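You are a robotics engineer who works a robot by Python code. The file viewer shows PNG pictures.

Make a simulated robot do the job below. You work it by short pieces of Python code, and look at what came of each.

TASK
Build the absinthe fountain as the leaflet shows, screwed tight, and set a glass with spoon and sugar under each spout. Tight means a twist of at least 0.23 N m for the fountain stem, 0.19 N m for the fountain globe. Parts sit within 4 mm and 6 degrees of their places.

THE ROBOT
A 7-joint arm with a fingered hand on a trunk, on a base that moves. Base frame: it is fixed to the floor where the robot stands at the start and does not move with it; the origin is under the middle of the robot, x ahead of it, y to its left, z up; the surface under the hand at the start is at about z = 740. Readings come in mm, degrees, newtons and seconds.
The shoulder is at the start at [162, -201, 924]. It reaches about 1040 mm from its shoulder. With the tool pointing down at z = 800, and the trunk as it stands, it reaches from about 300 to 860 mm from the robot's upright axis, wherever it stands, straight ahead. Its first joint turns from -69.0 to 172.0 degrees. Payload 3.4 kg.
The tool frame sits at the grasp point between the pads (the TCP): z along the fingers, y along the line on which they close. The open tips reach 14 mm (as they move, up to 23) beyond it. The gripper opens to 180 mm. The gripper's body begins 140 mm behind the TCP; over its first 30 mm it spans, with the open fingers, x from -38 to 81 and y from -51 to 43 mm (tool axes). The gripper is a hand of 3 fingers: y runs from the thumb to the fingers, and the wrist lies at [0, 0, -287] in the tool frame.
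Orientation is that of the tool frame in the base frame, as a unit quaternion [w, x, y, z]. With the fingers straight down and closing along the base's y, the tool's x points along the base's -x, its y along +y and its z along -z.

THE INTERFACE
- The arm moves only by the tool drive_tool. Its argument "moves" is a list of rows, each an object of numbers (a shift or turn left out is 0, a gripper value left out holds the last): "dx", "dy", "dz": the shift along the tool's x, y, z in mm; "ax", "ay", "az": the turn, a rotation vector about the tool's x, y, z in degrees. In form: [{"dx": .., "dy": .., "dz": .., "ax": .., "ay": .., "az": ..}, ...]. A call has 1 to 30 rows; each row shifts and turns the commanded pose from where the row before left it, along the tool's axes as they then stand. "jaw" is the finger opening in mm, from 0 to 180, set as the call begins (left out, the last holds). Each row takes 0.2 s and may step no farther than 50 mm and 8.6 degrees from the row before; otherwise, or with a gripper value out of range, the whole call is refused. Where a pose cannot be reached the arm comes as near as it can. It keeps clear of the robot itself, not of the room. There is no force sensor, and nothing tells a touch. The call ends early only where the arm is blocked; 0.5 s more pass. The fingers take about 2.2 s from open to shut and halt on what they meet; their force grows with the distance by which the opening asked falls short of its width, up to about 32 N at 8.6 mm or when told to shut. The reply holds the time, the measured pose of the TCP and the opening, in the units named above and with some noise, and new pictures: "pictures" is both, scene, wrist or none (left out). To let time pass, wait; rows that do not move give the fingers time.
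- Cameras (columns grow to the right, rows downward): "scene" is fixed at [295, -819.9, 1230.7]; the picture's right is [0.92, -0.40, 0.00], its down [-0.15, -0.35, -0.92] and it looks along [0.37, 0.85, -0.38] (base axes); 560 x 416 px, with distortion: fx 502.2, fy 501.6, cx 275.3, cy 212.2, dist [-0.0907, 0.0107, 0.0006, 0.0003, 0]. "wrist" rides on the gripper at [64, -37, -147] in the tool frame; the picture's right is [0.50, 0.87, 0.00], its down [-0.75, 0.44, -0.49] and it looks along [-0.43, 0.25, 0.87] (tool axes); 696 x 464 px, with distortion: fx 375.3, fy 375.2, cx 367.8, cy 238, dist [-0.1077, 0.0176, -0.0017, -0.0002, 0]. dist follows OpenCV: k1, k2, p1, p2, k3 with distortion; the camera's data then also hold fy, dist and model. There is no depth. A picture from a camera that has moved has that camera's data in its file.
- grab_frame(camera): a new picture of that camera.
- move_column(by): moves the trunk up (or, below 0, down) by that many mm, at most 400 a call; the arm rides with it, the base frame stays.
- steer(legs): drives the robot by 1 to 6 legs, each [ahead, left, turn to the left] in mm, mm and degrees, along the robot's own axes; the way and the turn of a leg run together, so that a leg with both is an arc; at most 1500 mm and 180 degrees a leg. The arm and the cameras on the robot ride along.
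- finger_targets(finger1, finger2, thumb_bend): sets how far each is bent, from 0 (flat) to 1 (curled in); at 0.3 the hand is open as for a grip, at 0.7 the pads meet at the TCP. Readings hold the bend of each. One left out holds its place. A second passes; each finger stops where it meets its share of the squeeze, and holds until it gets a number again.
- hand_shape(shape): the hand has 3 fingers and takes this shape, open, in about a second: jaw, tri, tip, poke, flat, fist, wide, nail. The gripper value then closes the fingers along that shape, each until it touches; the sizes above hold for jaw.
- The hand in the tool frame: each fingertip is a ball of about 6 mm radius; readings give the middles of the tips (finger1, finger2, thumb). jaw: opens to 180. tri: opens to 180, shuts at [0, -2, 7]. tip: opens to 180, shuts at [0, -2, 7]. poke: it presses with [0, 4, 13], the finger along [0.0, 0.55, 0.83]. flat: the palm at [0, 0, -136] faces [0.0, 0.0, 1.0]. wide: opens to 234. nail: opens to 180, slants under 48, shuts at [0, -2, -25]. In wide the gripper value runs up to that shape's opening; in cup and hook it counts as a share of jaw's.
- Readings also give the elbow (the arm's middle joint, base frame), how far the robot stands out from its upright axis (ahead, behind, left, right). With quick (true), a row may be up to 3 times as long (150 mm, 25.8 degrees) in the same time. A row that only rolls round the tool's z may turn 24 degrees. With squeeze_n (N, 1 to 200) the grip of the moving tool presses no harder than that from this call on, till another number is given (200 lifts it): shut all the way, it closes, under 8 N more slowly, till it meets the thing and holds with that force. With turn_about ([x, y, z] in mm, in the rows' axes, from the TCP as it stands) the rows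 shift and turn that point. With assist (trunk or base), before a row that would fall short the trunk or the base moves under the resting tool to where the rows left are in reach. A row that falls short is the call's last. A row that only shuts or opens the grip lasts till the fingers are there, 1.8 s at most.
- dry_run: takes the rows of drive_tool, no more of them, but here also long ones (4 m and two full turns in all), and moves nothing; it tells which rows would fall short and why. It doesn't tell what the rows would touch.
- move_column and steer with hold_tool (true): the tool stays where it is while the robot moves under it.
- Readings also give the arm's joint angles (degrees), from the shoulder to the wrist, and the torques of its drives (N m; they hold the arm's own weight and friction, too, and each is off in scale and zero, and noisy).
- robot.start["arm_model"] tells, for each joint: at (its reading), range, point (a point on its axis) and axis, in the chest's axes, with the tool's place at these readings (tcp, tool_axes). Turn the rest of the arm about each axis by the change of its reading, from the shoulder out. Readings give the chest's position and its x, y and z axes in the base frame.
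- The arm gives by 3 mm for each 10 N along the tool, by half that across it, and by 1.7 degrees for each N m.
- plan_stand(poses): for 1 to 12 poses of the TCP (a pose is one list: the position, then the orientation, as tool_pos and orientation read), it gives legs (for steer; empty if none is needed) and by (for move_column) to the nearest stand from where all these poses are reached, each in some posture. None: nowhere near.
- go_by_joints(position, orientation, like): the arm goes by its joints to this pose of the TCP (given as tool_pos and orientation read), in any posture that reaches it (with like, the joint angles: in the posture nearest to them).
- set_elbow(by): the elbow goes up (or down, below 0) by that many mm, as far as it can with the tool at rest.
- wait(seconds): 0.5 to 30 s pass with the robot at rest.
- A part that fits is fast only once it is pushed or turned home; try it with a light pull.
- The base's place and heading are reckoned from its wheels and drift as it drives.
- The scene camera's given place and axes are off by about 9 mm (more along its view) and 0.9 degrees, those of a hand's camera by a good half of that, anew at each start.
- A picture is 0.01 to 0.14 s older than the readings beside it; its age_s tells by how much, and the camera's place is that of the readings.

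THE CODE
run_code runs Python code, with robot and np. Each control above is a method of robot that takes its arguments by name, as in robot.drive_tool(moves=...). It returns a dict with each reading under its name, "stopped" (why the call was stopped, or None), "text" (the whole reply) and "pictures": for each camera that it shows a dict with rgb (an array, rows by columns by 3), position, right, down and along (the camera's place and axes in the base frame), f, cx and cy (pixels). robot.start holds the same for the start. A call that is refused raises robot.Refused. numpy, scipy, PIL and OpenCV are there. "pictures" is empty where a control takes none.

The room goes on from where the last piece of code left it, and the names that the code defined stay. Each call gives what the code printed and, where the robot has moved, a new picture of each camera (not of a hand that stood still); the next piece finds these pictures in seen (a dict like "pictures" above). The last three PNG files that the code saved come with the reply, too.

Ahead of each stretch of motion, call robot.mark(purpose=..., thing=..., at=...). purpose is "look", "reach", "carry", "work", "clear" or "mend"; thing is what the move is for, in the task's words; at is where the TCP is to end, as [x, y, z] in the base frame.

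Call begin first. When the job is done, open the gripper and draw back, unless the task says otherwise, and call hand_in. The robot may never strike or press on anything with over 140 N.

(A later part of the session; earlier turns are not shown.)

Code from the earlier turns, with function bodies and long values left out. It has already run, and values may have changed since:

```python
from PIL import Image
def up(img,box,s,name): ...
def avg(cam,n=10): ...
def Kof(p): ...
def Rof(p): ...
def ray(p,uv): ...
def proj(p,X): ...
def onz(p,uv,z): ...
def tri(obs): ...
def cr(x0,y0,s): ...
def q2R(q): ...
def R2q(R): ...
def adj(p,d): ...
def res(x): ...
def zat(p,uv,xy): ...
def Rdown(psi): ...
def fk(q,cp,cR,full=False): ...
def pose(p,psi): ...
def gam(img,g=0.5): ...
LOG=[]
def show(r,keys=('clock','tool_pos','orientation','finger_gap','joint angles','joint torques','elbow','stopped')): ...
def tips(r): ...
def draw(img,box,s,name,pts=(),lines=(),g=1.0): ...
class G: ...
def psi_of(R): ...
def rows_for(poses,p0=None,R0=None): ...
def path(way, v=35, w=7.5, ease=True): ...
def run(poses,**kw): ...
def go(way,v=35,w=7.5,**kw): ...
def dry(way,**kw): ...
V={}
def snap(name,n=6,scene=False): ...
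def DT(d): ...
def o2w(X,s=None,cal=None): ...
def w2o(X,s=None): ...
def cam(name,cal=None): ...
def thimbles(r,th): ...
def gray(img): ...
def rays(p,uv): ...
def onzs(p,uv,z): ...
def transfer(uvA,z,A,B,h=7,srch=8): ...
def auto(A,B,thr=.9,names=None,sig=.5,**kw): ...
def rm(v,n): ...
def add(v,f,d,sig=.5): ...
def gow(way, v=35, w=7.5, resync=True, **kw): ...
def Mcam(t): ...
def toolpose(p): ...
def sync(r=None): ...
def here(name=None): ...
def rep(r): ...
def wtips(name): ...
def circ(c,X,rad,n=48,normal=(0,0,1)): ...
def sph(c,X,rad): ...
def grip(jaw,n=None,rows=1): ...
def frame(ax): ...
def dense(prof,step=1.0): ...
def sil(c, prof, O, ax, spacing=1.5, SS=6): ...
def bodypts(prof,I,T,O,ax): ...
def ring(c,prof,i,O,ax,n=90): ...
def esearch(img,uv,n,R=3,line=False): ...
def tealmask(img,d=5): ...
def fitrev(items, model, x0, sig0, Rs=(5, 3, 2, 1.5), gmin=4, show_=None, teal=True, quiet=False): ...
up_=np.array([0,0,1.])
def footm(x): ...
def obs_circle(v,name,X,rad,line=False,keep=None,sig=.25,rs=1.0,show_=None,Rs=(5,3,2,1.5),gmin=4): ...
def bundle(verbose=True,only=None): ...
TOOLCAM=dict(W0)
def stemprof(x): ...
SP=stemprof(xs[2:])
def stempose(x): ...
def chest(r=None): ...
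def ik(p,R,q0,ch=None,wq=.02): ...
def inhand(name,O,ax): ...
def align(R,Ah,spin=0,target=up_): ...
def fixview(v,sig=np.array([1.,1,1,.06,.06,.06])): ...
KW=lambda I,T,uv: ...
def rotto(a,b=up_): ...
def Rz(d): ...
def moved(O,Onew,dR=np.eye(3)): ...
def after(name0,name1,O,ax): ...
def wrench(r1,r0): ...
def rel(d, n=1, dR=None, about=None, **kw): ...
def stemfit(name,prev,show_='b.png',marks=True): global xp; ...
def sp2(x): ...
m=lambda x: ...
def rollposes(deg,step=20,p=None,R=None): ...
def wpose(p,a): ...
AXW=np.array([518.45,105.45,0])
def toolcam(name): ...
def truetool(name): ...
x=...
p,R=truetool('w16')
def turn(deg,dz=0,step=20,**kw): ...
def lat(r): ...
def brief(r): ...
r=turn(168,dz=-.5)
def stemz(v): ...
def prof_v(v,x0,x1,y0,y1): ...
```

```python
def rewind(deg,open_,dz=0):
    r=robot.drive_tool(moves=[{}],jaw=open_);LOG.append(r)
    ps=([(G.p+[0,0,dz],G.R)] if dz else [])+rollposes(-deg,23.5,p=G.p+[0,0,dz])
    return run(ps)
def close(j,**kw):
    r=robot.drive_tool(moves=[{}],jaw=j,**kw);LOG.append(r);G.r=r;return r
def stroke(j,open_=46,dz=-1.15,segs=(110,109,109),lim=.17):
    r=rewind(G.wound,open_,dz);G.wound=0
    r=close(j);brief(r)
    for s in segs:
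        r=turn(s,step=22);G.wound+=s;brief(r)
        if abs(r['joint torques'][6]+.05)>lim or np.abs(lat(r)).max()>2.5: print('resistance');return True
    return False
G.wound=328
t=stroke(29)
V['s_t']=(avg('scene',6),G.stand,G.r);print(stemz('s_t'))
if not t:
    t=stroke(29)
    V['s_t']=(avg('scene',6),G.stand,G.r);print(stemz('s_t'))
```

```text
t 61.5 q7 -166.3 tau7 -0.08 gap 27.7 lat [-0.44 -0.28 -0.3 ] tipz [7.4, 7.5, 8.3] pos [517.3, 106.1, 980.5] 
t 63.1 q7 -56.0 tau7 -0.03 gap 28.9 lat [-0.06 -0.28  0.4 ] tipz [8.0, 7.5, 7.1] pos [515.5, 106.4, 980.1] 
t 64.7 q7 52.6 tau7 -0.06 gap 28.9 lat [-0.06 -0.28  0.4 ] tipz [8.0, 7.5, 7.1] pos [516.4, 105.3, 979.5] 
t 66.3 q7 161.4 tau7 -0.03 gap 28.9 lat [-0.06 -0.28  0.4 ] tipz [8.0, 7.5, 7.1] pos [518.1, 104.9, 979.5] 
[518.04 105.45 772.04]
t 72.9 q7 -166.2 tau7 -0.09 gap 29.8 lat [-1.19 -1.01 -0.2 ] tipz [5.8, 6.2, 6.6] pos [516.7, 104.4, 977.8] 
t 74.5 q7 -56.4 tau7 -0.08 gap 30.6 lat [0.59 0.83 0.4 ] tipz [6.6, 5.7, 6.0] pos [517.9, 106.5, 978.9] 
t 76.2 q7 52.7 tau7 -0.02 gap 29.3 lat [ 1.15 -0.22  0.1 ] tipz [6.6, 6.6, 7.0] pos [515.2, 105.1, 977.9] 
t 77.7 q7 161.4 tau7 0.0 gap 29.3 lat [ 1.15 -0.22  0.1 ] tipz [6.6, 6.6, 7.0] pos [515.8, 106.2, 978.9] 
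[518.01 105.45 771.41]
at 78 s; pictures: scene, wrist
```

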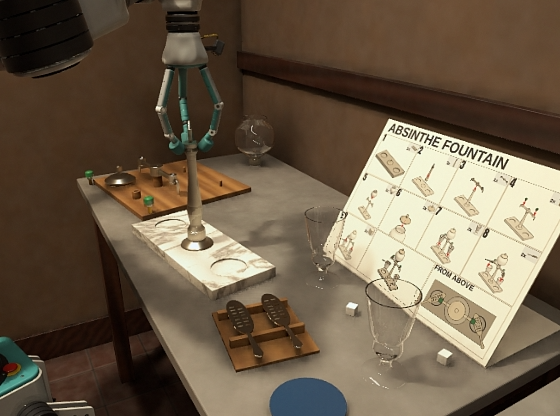

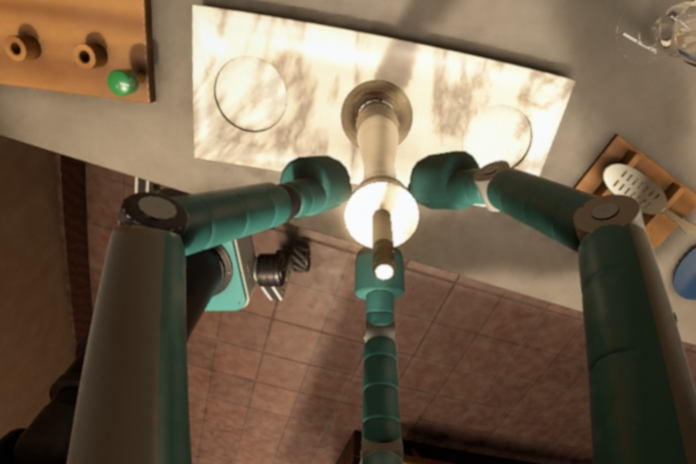

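```python
t=stroke(26,dz=-.3)
V['s_t']=(avg('scene',6),G.stand,G.r);print(stemz('s_t'))
if not t:
    t=stroke(26)
    V['s_t']=(avg('scene',6),G.stand,G.r);print(stemz('s_t'))
Image.fromarray(np.hstack([draw(V[n][0]['rgb'],(175,195,220,255),8,None,g=.8) for n in ['s_w16','s_w17','s_t']])).save('c.png')
```

```text
t 83.2 q7 -166.1 tau7 -0.03 gap 25.4 lat [-0.27  0.54  0.  ] tipz [7.6, 7.2, 6.4] pos [515.9, 106.3, 979.3] 
t 84.8 q7 -56.5 tau7 0.01 gap 24.9 lat [-0.25 -0.1  -0.4 ] tipz [6.8, 8.5, 8.6] pos [516.0, 105.8, 978.9] 
t 86.4 q7 52.7 tau7 -0.02 gap 25.7 lat [ 0.1  -0.89  0.4 ] tipz [7.0, 7.7, 7.4] pos [518.1, 106.2, 977.7] 
t 88.1 q7 161.4 tau7 0.0 gap 26.1 lat [-0.02  0.09  0.4 ] tipz [6.8, 7.0, 7.4] pos [516.5, 105.8, 977.1] 
[518.03 105.45 771.43]
t 93.9 q7 -166.4 tau7 -0.11 gap 25.0 lat [0.31 0.14 0.2 ] tipz [7.5, 7.0, 8.9] pos [516.5, 106.0, 976.1] 
t 95.5 q7 -56.2 tau7 -0.03 gap 26.6 lat [0.31 0.14 0.4 ] tipz [7.5, 7.0, 6.7] pos [515.7, 104.7, 977.6] 
t 97.1 q7 52.8 tau7 0.06 gap 24.4 lat [ 0.31  0.31 -0.5 ] tipz [7.5, 8.7, 8.2] pos [515.9, 105.2, 977.9] 
t 98.7 q7 161.2 tau7 -0.03 gap 24.4 lat [ 0.31  0.31 -0.5 ] tipz [7.0, 8.7, 8.2] pos [517.3, 106.0, 977.3] 
[518.02 105.45 771.41]
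at 99 s; pictures: scene, wrist, c.png
```

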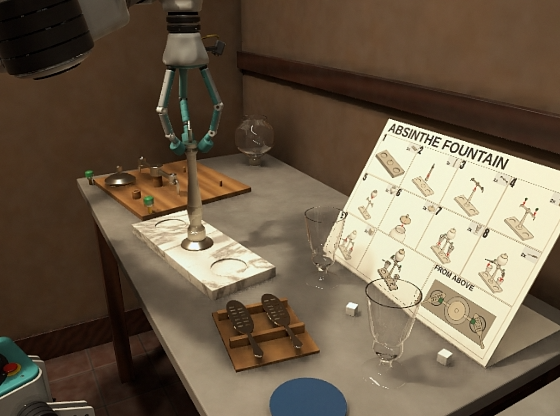

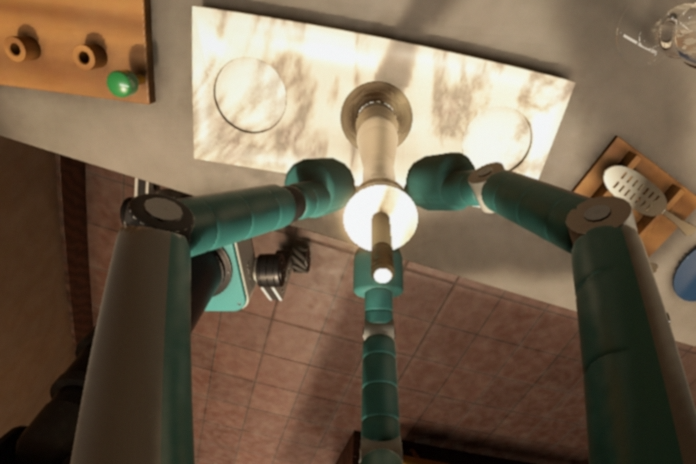

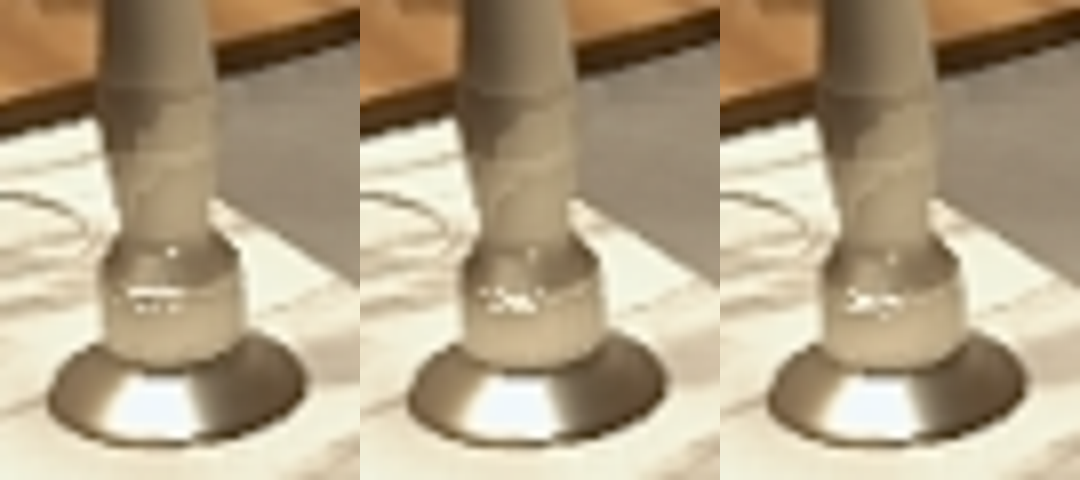

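```python
for r in LOG[-36:]:
    t=np.array(r['fingertips']);print(r['clock'],r['finger_gap'],np.hypot(t[:,0],t[:,1]),t[:,2],r['bend'],r['joint angles'][6],r['joint torques'],r['tool_pos'][2])
snap('w18',scene=True)
Image.fromarray(np.hstack([draw(V[n][0]['rgb'],(320,150,440,300),5,None,g=1.2) for n in ['w17','w18']])).save('a.png')
Image.fromarray(np.hstack([draw(V[n][0]['rgb'],(160,110,225,175),10,None,g=.7) for n in ['s_w17','s_w18']])).save('b.png')
```

```text
31.9 0.0 [42.3  38.6  26.01] [-15.1 -10.4  -6.5] [0.84, 0.82, 0.79] -141.3 [15.95, 4.06, 11.07, -0.98, -1.39, -0.52, -0.14] 922.6
32.9 0.0 [43.26 39.4  26.5 ] [-14.5 -11.3  -7. ] [0.84, 0.82, 0.79] -141.3 [10.8, 2.06, 7.4, -0.11, -1.08, 0.47, -0.17] 920.8
36.0 0.0 [42.28 39.4  27.8 ] [-14.9 -11.3  -7.3] [0.84, 0.82, 0.78] -87.0 [6.62, 6.26, 7.4, 0.27, -0.93, -1.54, -0.07] 919.9
38.9 0.0 [42.28 39.   27.8 ] [-14.9 -10.9  -7.3] [0.84, 0.82, 0.78] -9.1 [1.31, 5.43, 5.28, 2.28, 0.53, -1.27, -0.14] 919.8
39.9 0.0 [42.28 40.6  27.8 ] [-14.9 -10.6  -7.3] [0.84, 0.82, 0.78] -8.5 [4.2, 4.84, 10.47, 1.54, -0.4, 0.31, -0.17] 920.9
40.5 0.0 [42.28 39.8  27.8 ] [-14.9 -10.5  -7.3] [0.84, 0.82, 0.78] -8.4 [1.65, 4.2, 7.6, 2.58, 0.52, -0.55, -0.1] 920.0
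42.0 71.2 [41.18 42.7  42.  ] [6.9 7.4 6.8] [0.54, 0.54, 0.54] -8.5 [2.07, 4.74, 7.73, -0.15, -0.8, 0.34, -0.11] 920.2
45.4 55.7 [34.97 34.28 33.9 ] [7.6 6.6 6.7] [0.58, 0.58, 0.58] -166.1 [7.51, 3.66, 8.08, -1.1, -0.77, -0.09, -0.1] 981.3
46.2 38.1 [21.49 21.95 22.9 ] [5.6 6.6 5.1] [0.63, 0.63, 0.62] -166.1 [8.33, 4.88, 8.46, -0.67, -0.8, 0.18, -0.05] 981.4
48.5 29.4 [18.11 18.89 17.82] [5.9 5.9 5.8] [0.65, 0.65, 0.64] -166.1 [9.53, 3.97, 9.2, -0.7, -0.99, 0.31, -0.07] 980.3
50.9 29.4 [18.23 18.87 19.44] [7.2 6.5 5.9] [0.65, 0.65, 0.63] -5.8 [10.07, 6.39, 9.94, -0.69, -0.76, 0.47, 0.05] 980.4
54.5 29.6 [17.76 19.24 17.9 ] [6.2 6.3 6.3] [0.65, 0.65, 0.64] 161.6 [10.77, 9.34, 10.73, -1.2, -1.57, 0.06, -0.06] 978.4
56.7 45.8 [28.82 29.34 28.1 ] [6.7 7.  6.9] [0.6, 0.6, 0.6] 161.9 [7.98, 8.16, 7.99, -0.44, -0.75, 0.04, 0.01] 981.2
60.3 45.8 [28.82 29.34 28.1 ] [6.7 7.  6.9] [0.6, 0.6, 0.6] -166.4 [8.03, 10.52, 8.27, -0.48, -0.88, 0.03, -0.14] 980.6
61.5 27.7 [19.96 21.52 20.9 ] [7.4 7.5 8.3] [0.64, 0.63, 0.64] -166.3 [8.92, 9.89, 8.31, -0.5, -0.76, -0.03, -0.08] 980.5
63.1 28.9 [19.71 21.52 21.2 ] [8.  7.5 7.1] [0.63, 0.63, 0.63] -56.0 [7.66, 10.22, 8.87, -0.55, -0.66, -0.1, -0.03] 980.1
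64.7 28.9 [19.71 21.52 21.2 ] [8.  7.5 7.1] [0.63, 0.63, 0.63] 52.6 [7.65, 12.03, 7.99, -0.97, -0.72, 0.11, -0.06] 979.5
66.3 28.9 [19.71 21.52 21.2 ] [8.  7.5 7.1] [0.63, 0.63, 0.63] 161.4 [7.87, 12.48, 7.7, -0.46, -0.78, 0.07, -0.03] 979.5
67.1 44.3 [28.45 29.04 29.7 ] [7.7 8.3 6.7] [0.6, 0.6, 0.6] 161.4 [8.46, 11.45, 8.06, -1.0, -0.75, 0.02, -0.03] 979.1
70.7 44.3 [28.45 29.04 29.7 ] [7.7 8.3 6.7] [0.6, 0.6, 0.6] -166.5 [8.03, 12.55, 8.45, -1.07, -0.9, 0.13, -0.1] 977.9
72.9 29.8 [18.29 19.08 19.1 ] [5.8 6.2 6.6] [0.65, 0.65, 0.63] -166.2 [8.79, 12.6, 8.61, -0.57, -0.8, 0.37, -0.09] 977.8
74.5 30.6 [19.98 19.05 20.3 ] [6.6 5.7 6. ] [0.64, 0.65, 0.63] -56.4 [8.47, 12.03, 8.9, -1.8, -0.94, 0.03, -0.08] 978.9
76.2 29.3 [21.25 21.03 20.5 ] [6.6 6.6 7. ] [0.63, 0.64, 0.64] 52.7 [8.21, 13.48, 7.53, -0.62, -0.68, -0.01, -0.02] 977.9
77.7 29.3 [21.25 21.03 20.5 ] [6.6 6.6 7. ] [0.63, 0.64, 0.64] 161.4 [8.01, 13.36, 8.24, -1.04, -0.83, -0.12, 0.0] 978.9
78.5 45.5 [29.31 30.12 28.9 ] [7.1 7.3 7.6] [0.6, 0.6, 0.6] 161.3 [8.51, 14.49, 8.01, -0.87, -0.81, 0.01, -0.04] 978.9
82.1 45.5 [29.31 30.12 28.9 ] [7.1 7.3 7.6] [0.6, 0.6, 0.6] -166.3 [8.38, 13.24, 8.38, -0.74, -0.8, 0.09, -0.07] 979.3
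83.2 25.4 [20.86 18.75 19.9 ] [7.6 7.2 6.4] [0.64, 0.64, 0.64] -166.1 [8.66, 12.33, 8.68, -0.93, -0.69, -0.02, -0.03] 979.3
84.8 24.9 [19.03 20.03 20.3 ] [6.8 8.5 8.6] [0.64, 0.64, 0.65] -56.5 [7.65, 14.24, 8.9, -0.94, -0.63, -0.16, 0.01] 978.9
86.4 25.7 [20.03 20.28 19.4 ] [7.  7.7 7.4] [0.64, 0.64, 0.64] 52.7 [8.11, 13.45, 8.25, -0.88, -0.75, 0.18, -0.02] 977.7
88.1 26.1 [20.43 19.35 19.4 ] [6.8 7.  7.4] [0.64, 0.64, 0.64] 161.4 [7.31, 14.57, 8.18, -0.57, -0.65, -0.01, 0.0] 977.1
88.8 46.2 [30.45 29.26 29.9 ] [6.9 6.4 7.1] [0.6, 0.6, 0.6] 161.2 [8.66, 14.31, 7.83, -1.16, -0.72, 0.03, -0.19] 978.5
92.4 46.2 [30.45 29.26 29.9 ] [6.9 6.4 7.1] [0.6, 0.6, 0.6] -166.4 [8.97, 14.45, 8.35, -0.95, -0.72, 0.04, -0.12] 977.0
93.9 25.0 [19.47 19.44 19.8 ] [7.5 7.  8.9] [0.64, 0.64, 0.65] -166.4 [8.28, 13.14, 8.14, -0.59, -0.74, -0.01, -0.11] 976.1
95.5 26.6 [19.47 19.44 20.4 ] [7.5 7.  6.7] [0.64, 0.64, 0.64] -56.2 [8.79, 12.83, 8.35, -0.81, -0.51, -0.09, -0.03] 977.6
97.1 24.4 [19.47 19.34 18.61] [7.5 8.7 8.2] [0.64, 0.64, 0.65] 52.8 [7.65, 14.27, 7.96, -0.39, -0.62, 0.04, 0.06] 977.9
98.7 24.4 [19.47 19.34 18.61] [7.  8.7 8.2] [0.64, 0.64, 0.65] 161.2 [7.83, 13.68, 8.28, -1.0, -0.8, -0.1, -0.03] 977.3
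at 99 s; pictures: a.png, b.png
```

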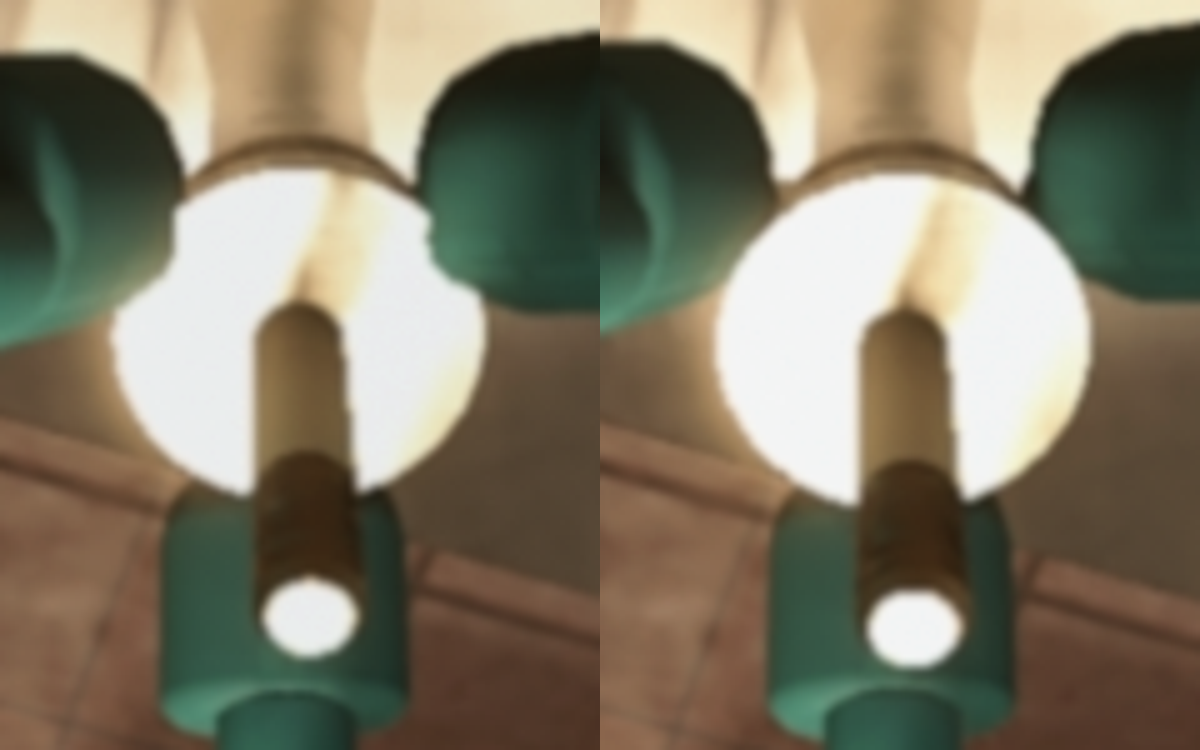

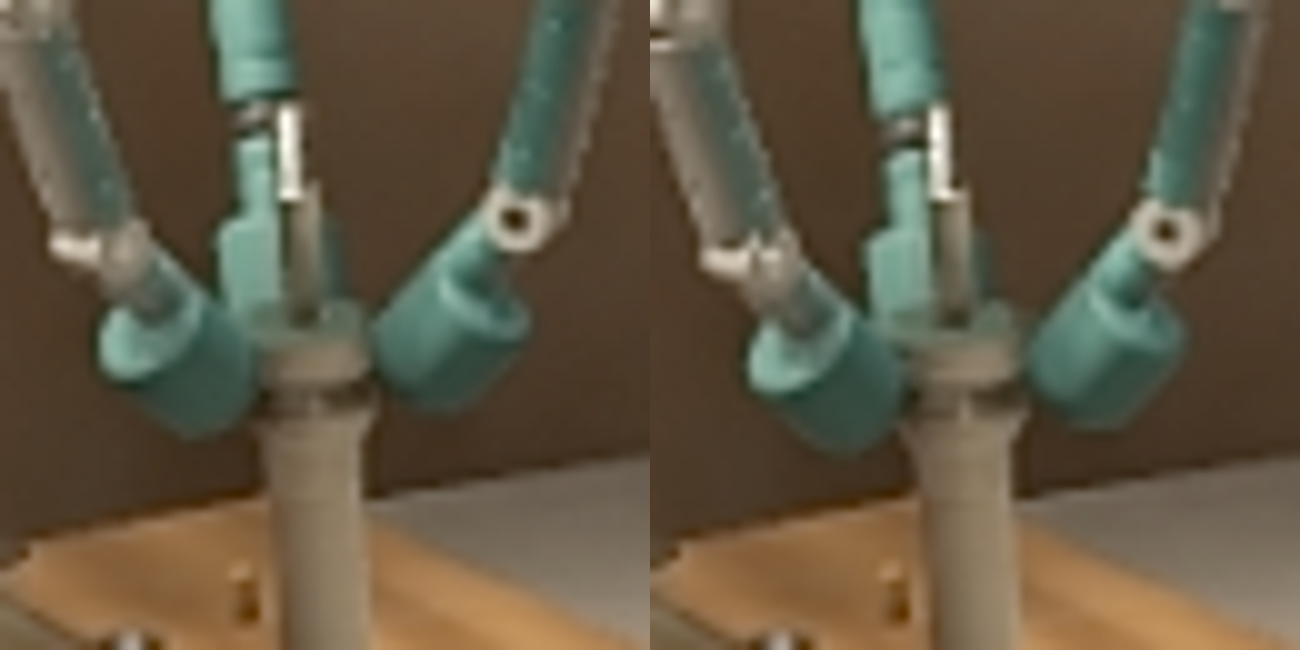

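```python
def brief(r):
    t=np.array(r['fingertips']);print('t',r['clock'],'q7',r['joint angles'][6],'tau7',r['joint torques'][6],'gap',r['finger_gap'],'rad',np.hypot(t[:,0],t[:,1]).round(1),'lat',lat(r).round(1),'tipz',t[:,2],'pos',r['tool_pos'],r['stopped'] or '')
def stroke(j,n=15,open_=46,dz=-1.15,segs=(110,109,109),lim=.17):
    r=rewind(G.wound,open_,dz);G.wound=0
    r=close(j,squeeze_n=n);brief(r)
    if r['finger_gap']<j+2: print('no contact');return True
    for s in segs:
        r=turn(s,step=22);G.wound+=s;brief(r)
        if abs(r['joint torques'][6]+.04)>lim or np.abs(lat(r)).max()>2.5: print('resistance');return True
    return False
t=stroke(20,dz=3.8)
V['s_t']=(avg('scene',6),G.stand,G.r);print(stemz('s_t'))
```

```text
t 104.4 q7 -166.5 tau7 -0.1 gap 26.8 rad [19.  17.3 18.4] lat [ 1.1 -0.7  0.1] tipz [7.8 6.9 7.1] pos [516.5, 104.9, 980.0] 
t 106.0 q7 -56.4 tau7 -0.02 gap 26.9 rad [18.4 17.3 18.4] lat [ 0.  -0.7  0.1] tipz [6.9 6.9 7.1] pos [517.4, 105.7, 979.2] 
t 107.7 q7 52.8 tau7 0.01 gap 27.0 rad [18.4 17.9 18.1] lat [ 0.  -1.3 -0.4] tipz [6.9 5.6 6.3] pos [517.5, 104.9, 979.1] 
t 109.2 q7 161.8 tau7 0.0 gap 27.0 rad [18.4 17.1 17. ] lat [ 0.  -0.   0.3] tipz [6.9 6.5 6.6] pos [516.8, 106.6, 978.4] 
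[518.01 105.45 770.58]
at 109 s; pictures: scene, wrist
```

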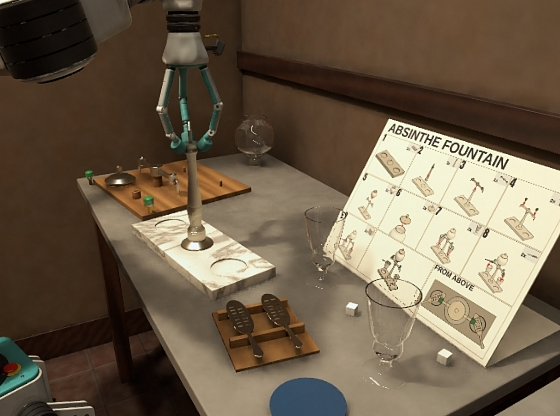

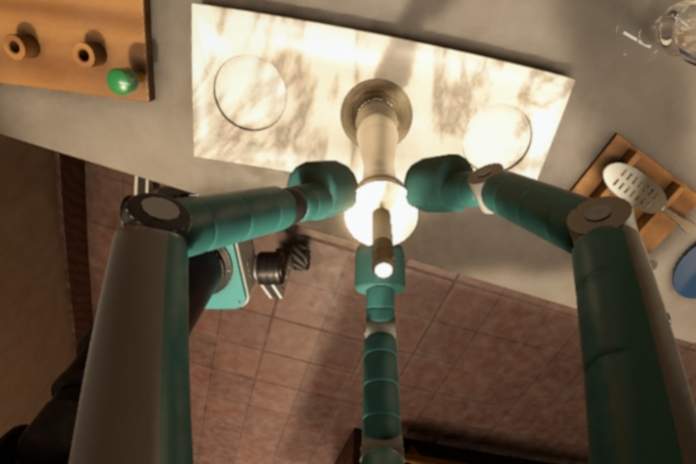

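```python
zprev=770.58
for k in range(3):
    t=stroke(20,dz=-.9)
    V['s_t']=(avg('scene',6),G.stand,G.r);z=stemz('s_t')[2];print('z',z)
    if t or zprev-z<.3: break
    zprev=z
Image.fromarray(np.hstack([draw(V[n][0]['rgb'],(175,195,220,255),8,None,g=.8) for n in ['s_w16','s_w18','s_t']])).save('c.png')
```

```text
t 115.7 q7 -166.2 tau7 -0.03 gap 27.7 rad [18.1 18.  16.5] lat [-0.7  0.2  0.1] tipz [6.2 6.8 5.4] pos [516.1, 104.7, 979.9] 
t 117.3 q7 -56.4 tau7 -0.01 gap 27.3 rad [18.7 17.4 18. ] lat [-1.5 -0.1 -0.1] tipz [7.1 7.6 6.4] pos [518.3, 105.9, 978.6] 
t 118.9 q7 52.5 tau7 0.04 gap 27.4 rad [18.8 17.  18. ] lat [-0.3  0.5 -0.1] tipz [7.8 6.7 6.4] pos [517.9, 104.7, 977.5] 
t 120.6 q7 161.7 tau7 0.03 gap 27.0 rad [18.2 17.8 18. ] lat [ 0.5  1.2 -0.1] tipz [6.7 6.8 6.4] pos [516.2, 105.4, 977.0] 
z 769.3433873009726
t 128.0 q7 -165.9 tau7 -0.02 gap 29.3 rad [19.1 18.2 19.2] lat [ 0.3 -0.6  0.1] tipz [6.8 5.6 6.6] pos [516.8, 105.5, 977.8] 
t 129.7 q7 -56.5 tau7 0.16 gap 29.0 rad [19.2 17.2 19.2] lat [-1.6 -2.2  0.1] tipz [7.3 5.6 6.6] pos [517.4, 106.5, 977.8] 
resistance
z 768.6477987711843
at 130 s; pictures: scene, wrist, c.png
```

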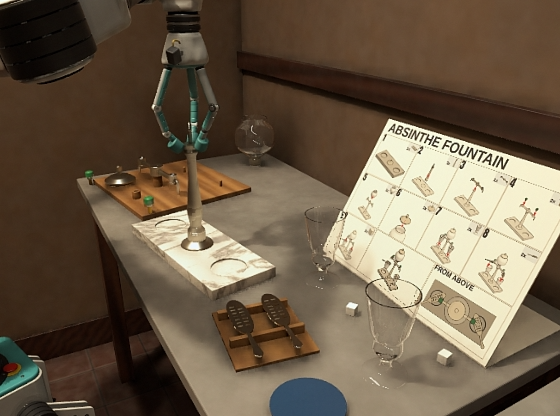

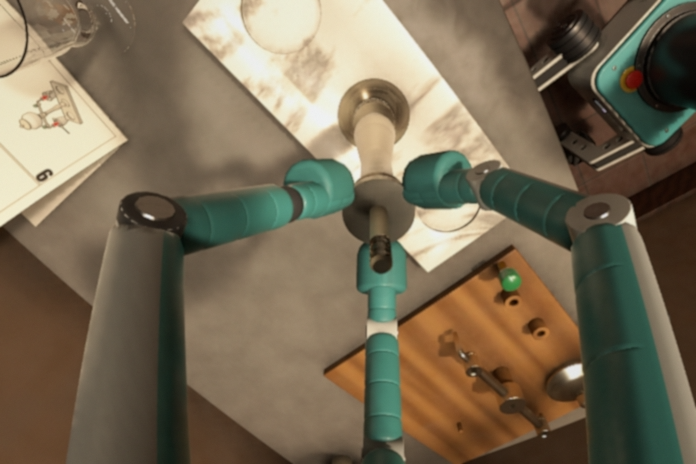

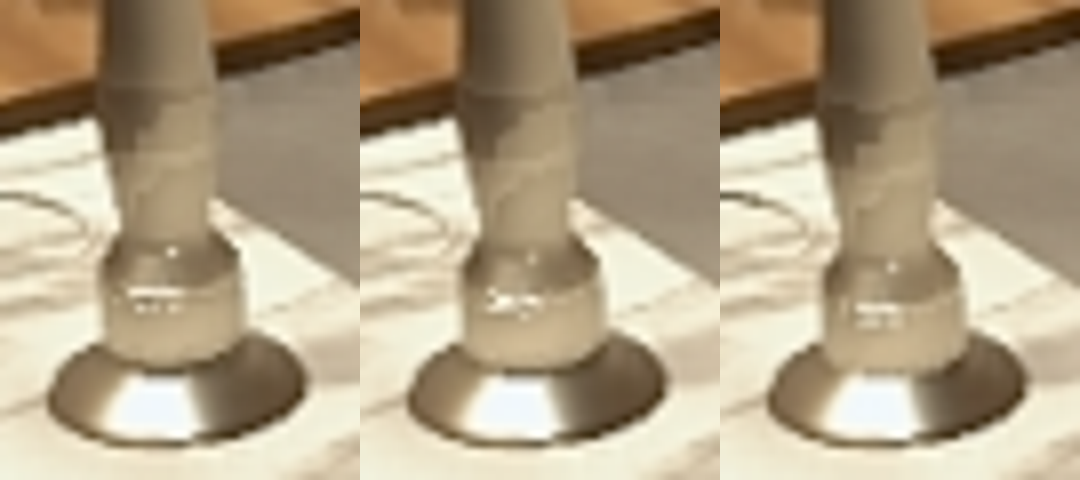

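```python
def tighten(deg,**kw):
    r=turn(deg,step=6,**kw);G.wound+=deg;brief(r);return r
r=tighten(12)
if r['joint torques'][6]<.33: r=tighten(12)
if r['joint torques'][6]<.33 and np.abs(lat(r)).max()<5: r=tighten(12)
```

```text
t 130.6 q7 -45.1 tau7 0.25 gap 29.0 rad [17.5 17.2 19.2] lat [-1.9 -2.2  0.1] tipz [7.6 5.6 6.6] pos [517.4, 106.6, 977.6] 
t 131.4 q7 -32.8 tau7 0.27 gap 29.0 rad [17.7 18.  19.2] lat [-3.9 -1.9  0.1] tipz [5.9 5.8 6.6] pos [518.0, 106.5, 976.9] 
t 132.4 q7 -21.3 tau7 0.36 gap 28.8 rad [16.5 17.6 18. ] lat [-2.1 -1.3  0. ] tipz [6.2 7.4 6.5] pos [516.4, 104.8, 977.3]
at 132 s; pictures: scene, wrist
```

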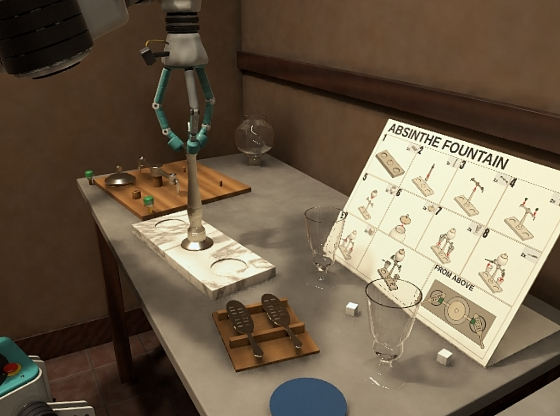

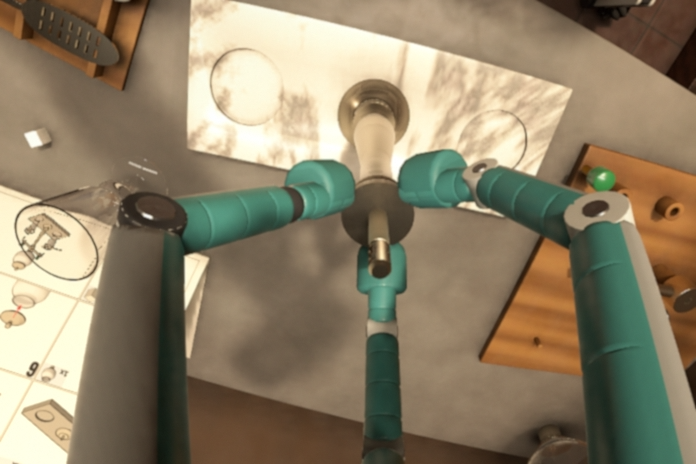

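```python
print([robot.wait(seconds=.5)['joint torques'][6] for i in range(2)])
snap('w19',scene=True);c=cam('w19')
draw(c['rgb'],(0,100,220,464),4,'a.png',g=1.3)
draw(c['rgb'],(170,0,696,380),2,'b.png',pts=proj(c,list(G.L.values())));
```

```text
[0.04, -0.18]
at 133 s; pictures: scene, wrist, a.png, b.png
```

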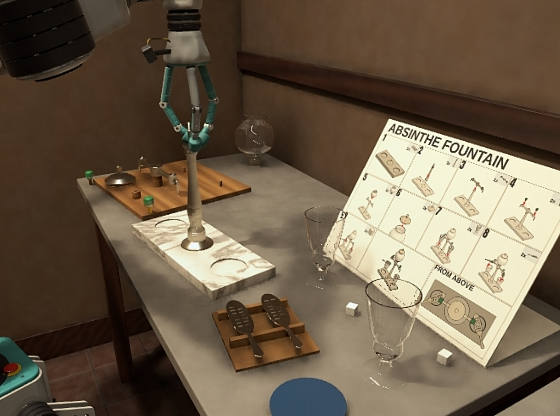

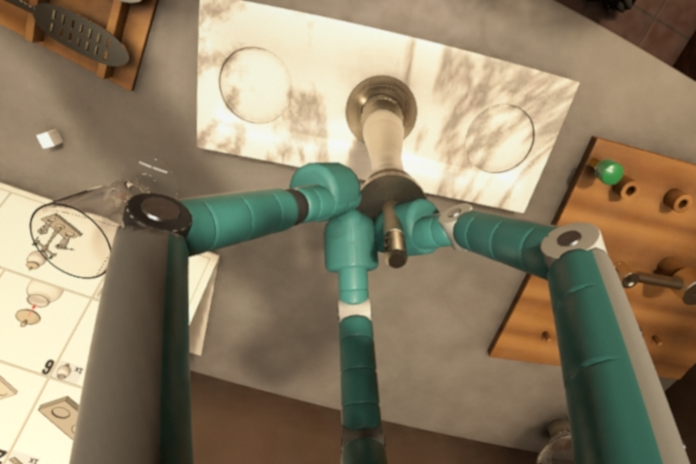

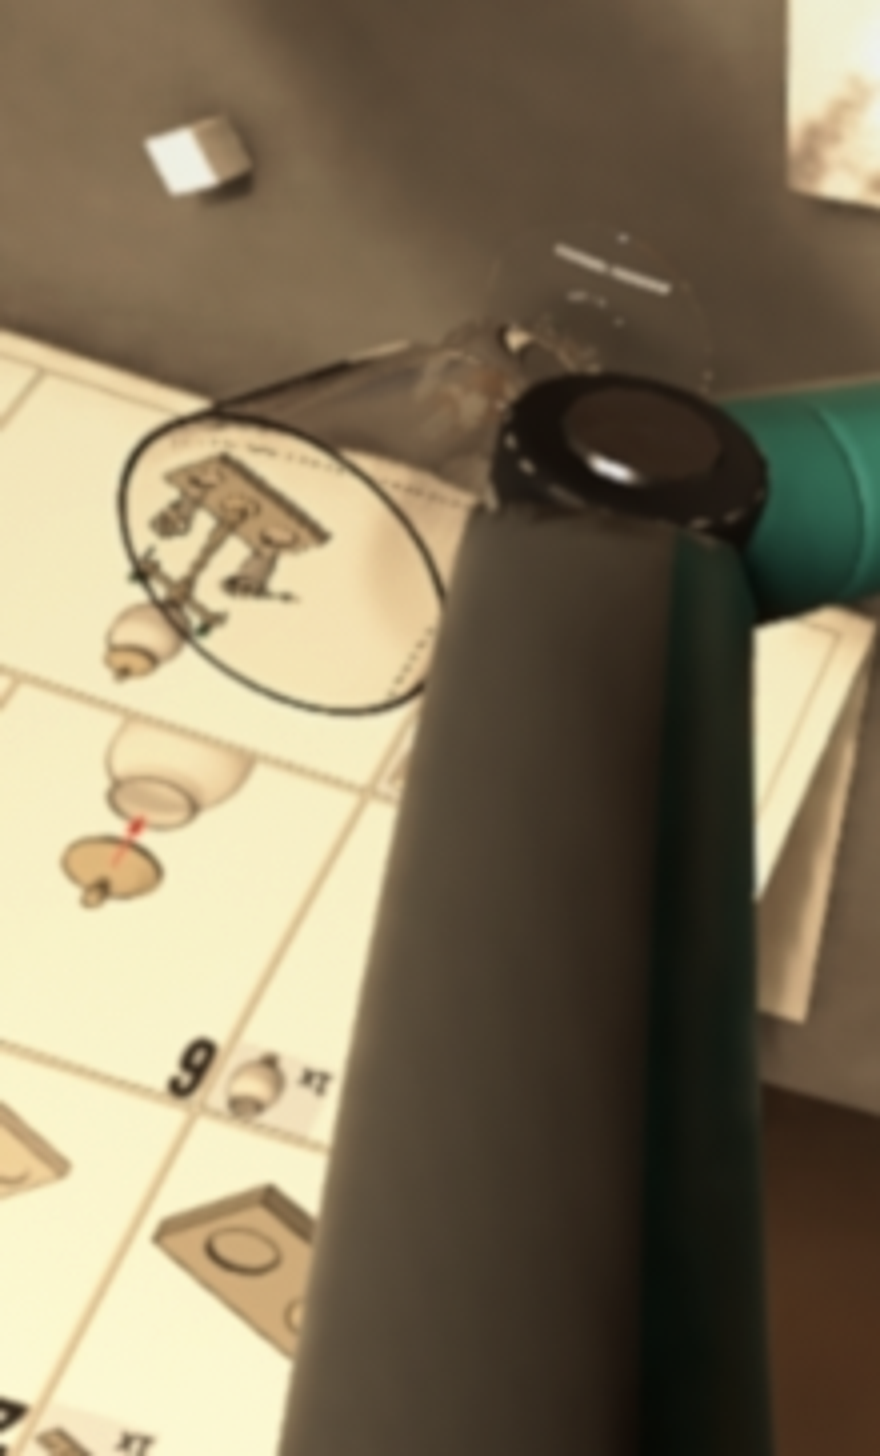

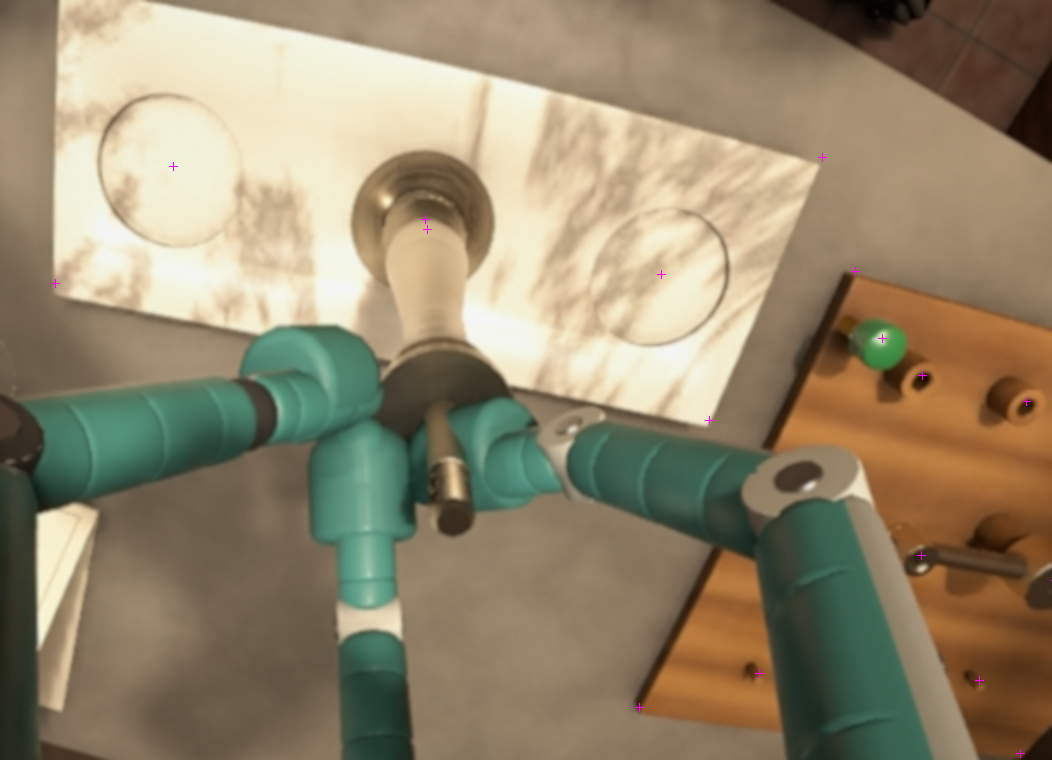

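```python
robot.mark(purpose='clear',thing='fountain stem',at=[518,105,1045])
r=close(70,squeeze_n=200);brief(r)
snap('w20',scene=True);c=cam('w20');print(stemz('s_w20'))
obs_circle('w20','recR',G.L['recR'],34.1,line=True,rs=.3,sig=.4,gmin=2)
obs_circle('w20','foot',G.L['foot'],33.8,keep=lambda I,T,uv:uv[:,1]<120,rs=.2)
draw(c['rgb'],(170,0,696,464),2,'b.png',pts=proj(c,list(G.L.values())));
```

```text
t 135.4 q7 -20.3 tau7 0.03 gap 70.8 rad [41.7 41.5 41.4] lat [ 0.5 -0.3  0.3] tipz [7.2 7.2 6.7] pos [517.4, 107.1, 979.0] 
[518.11 105.45 768.64]
w20 recR [550.51 -10.72  34.18]
w20 foot [520.18 106.18  33.89]
at 135 s; pictures: scene, wrist, b.png
```

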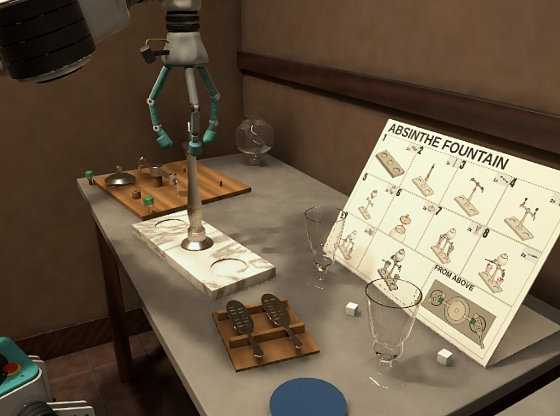

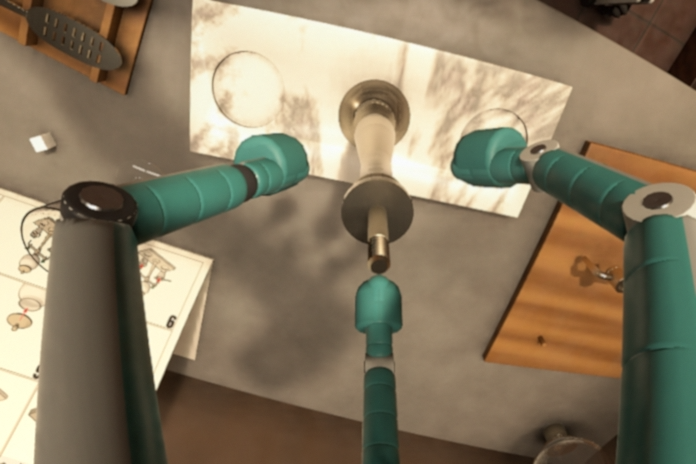

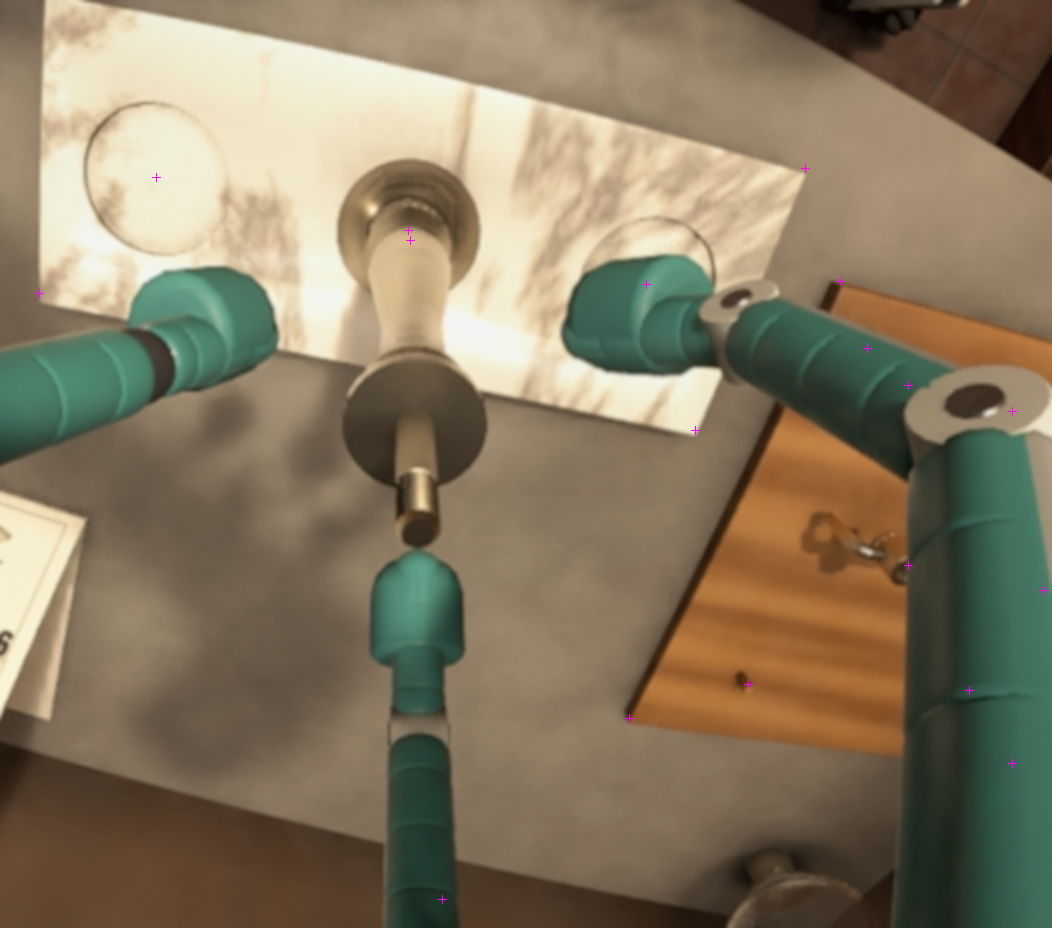

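```python
def sync(r=None):
    if r is not None: G.r=r
    p,G.R=toolpose(robot.grab_frame(camera='wrist')['pictures']['wrist']);G.p=(p+np.array(G.r['tool_pos']))/2
G.r=r
robot.mark(purpose='reach',thing='manifold',at=[516,514,810])
sync()
way=[((518,105.5,1015),3),((518,135,1050),8),((517,330,1010),45),((516.4,513.6,872),75.2)]
dry([wpose(*w) for w in way],v=40)
r=gow(way,v=40,jaw=75)
snap('w21',scene=True);c=cam('w21')
draw(c['rgb'],(170,0,600,400),3,'b.png',pts=proj(c,list(G.L.values())),g=.8);
```

```text
every row is in reach
fingertips at the last pose, as now bent (base frame): [[526.0, 553.0, 866.0], [544.0, 483.0, 866.0], [475.0, 502.0, 866.0]]
t 139.8 world [515.07 511.21 873.56] err [-1.35 -2.38  1.56] psi 74.9 roterr [-0.04 -0.03 -0.28] gap 74.8 
  q [88.1, 33.5, -84.3, 109.8, 85.1, -94.0, 86.5] tau [22.34, 0.04, 9.32, 1.56, -0.79, 0.08, -0.07] elbow [484.9, 148.8, 1146.0] 
  tips [[38.2, 22.0, 6.8], [-36.9, 22.5, 7.3], [0.2, -43.7, 6.9]]
at 140 s; pictures: scene, wrist, b.png
```

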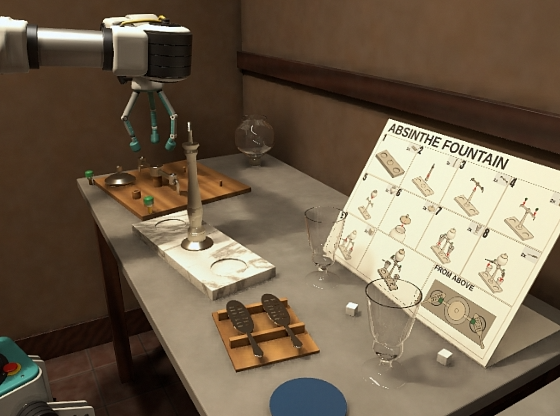

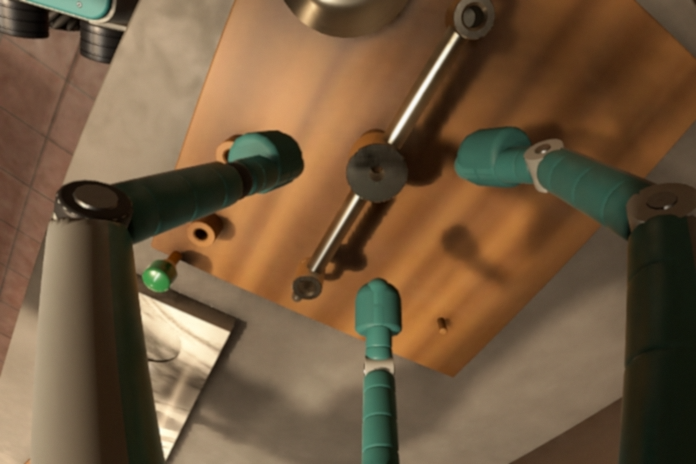

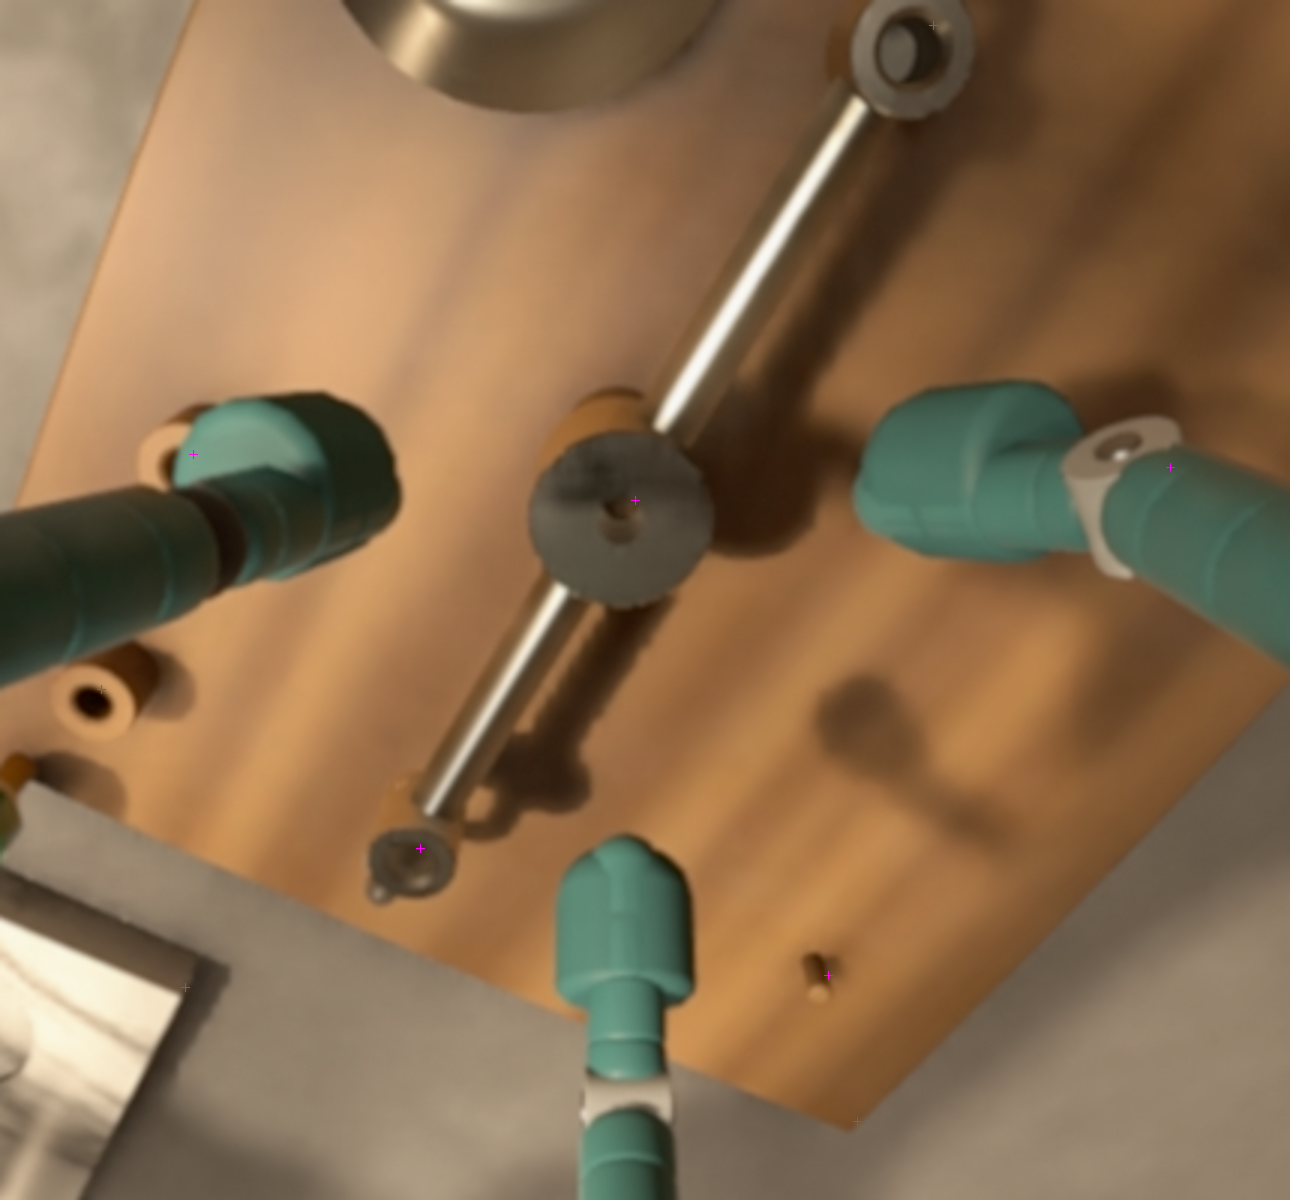

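```python
f3=cr(170,0,3)
add('w21',f3,{'hubtop':(621,519),'valveL':(912,51),'valveR':(412,862),'cup1':(93,704),'pin1':(819,993),'tray_fr':(850,1132),'marb_fl':(185,994)},.5)
G.L['hubtop']=onz(c,f3(621,519),806);G.L['valveL']=onz(c,f3(912,51),806);G.L['valveR']=onz(c,f3(412,862),806)
xh=obs_circle('w21','hubtop',G.L['hubtop'],18,rs=2,show_='a.png')
obs_circle('w21','valveL',G.L['valveL'],10,rs=2,keep=lambda I,T,uv:uv[:,1]>4)
obs_circle('w21','valveR',G.L['valveR'],10,rs=2)
add('w20',cr(170,0,2),{'marb_nl':(805,173),'marb_fl':(694,435),'marb_fr':(39,301),'tray_nr':(839,286),'tray_fr':(628,722)},.6)
bundle()
draw(c['rgb'],(130,230,250,330),8,'b.png',g=.7);
```

```text
w21 hubtop [517.6  508.45  18.16]
w21 valveL [493.06 601.28  10.3 ]
w21 valveR [542.42 415.93  10.35]
cost 75.8 n 493 scene [ 2.4   1.7  14.16 -0.71 -0.51 -0.06] 
wrist [-3.16  1.85  4.1   0.52 -0.52 -0.  ] +- [0.3  0.36 0.77 0.06 0.07 0.09] 
drift {0: array([0., 0., 0.]), 1: array([ 0.09, -0.46,  0.43]), 2: array([ 0.9 , -0.54,  0.38])}
{'w0': array([-0.66,  0.62,  0.67]), 'w1': array([ 0.13, -0.06, -0.21]), 'w15': array([ 0.28, -0.49, -0.41]), 'w16': array([ 0.14, -0.21, -0.1 ]), 'w2': array([-0.69, -0.07, -0.16]), 'w20': array([-0.7 , -0.47,  0.17]), 'w21': array([ 1.22, -0.42, -0.37]), 'w3': array([ 1.06, -0.62,  0.8 ]), 'w4': array([-0.23,  0.65, -0.02]), 'w6': array([-0.4 ,  0.04, -0.09]), 'w7': array([ 0.55, -0.22, -0.54]), 'w8': array([-0.6 , -0.19, -0.34]), 'w9': array([0.57, 0.26, 0.57])}
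  collar [732.18 229.75 936.33] +- [0.74 0.85 0.9 ]
  cup1 [464.57 373.17 770.76] +- [0.69 0.79 0.89]
  cup2 [446.35 440.18 770.74] +- [0.77 0.92 0.94]
  foot [518.14 105.24 759.82] +- [0.61 0.72 0.91]
  hubtop [515.7  511.09 809.19] +- [0.86 0.9  0.99]
  lidknob [421.83 578.74 793.04] +- [0.98 1.34 1.26]
  marb_fl [541.4  292.57 758.19] +- [0.65 0.74 0.88]
  marb_fr [628.18 -47.38 758.42] +- [0.93 1.04 0.91]
  marb_nl [406.14 257.52 758.08] +- [0.67 0.76 0.9 ]
  marb_nr [494.58 -82.99 758.13] +- [0.92 1.01 0.9 ]
  pin1 [674.3  439.75 764.98] +- [0.91 0.93 1.07]
  pin2 [610.32 597.6  764.91] +- [1.23 1.31 1.12]
  recL [488.44 221.61 758.08] +- [0.6  0.7  0.88]
  recR [548.35 -10.95 757.99] +- [0.74 0.85 0.89]
  stemtop [731.85 230.   978.57] +- [0.74 0.85 0.85]
  stud [517.99 105.6  784.77] +- [0.64 0.74 1.37]
  tablecorner [307.26 711.15 735.73] +- [1.2  1.81 1.54]
  tapA [459.95 326.17 785.99] +- [0.69 0.81 1.06]
  tapB [342.76 636.78 770.92] +- [1.07 1.56 1.38]
  tray_fl [659.02 726.88 749.64] +- [1.36 1.56 1.08]
  tray_fr [747.23 397.93 749.65] +- [0.94 0.94 1.04]
  tray_nr [439.51 315.35 749.34] +- [0.69 0.8  1.05]
  valveL [491.48 602.98 809.07] +- [0.98 1.03 0.98]
  valveR [540.34 419.26 808.89] +- [0.76 0.83 0.91]
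big: [('w0', 'pin1', [-0.6, 1.8]), ('w20', 'marb_fr', [0.2, -1.0]), ('w21', 'marb_fl', [-1.3, 0.4])]
at 140 s; pictures: a.png, b.png
```

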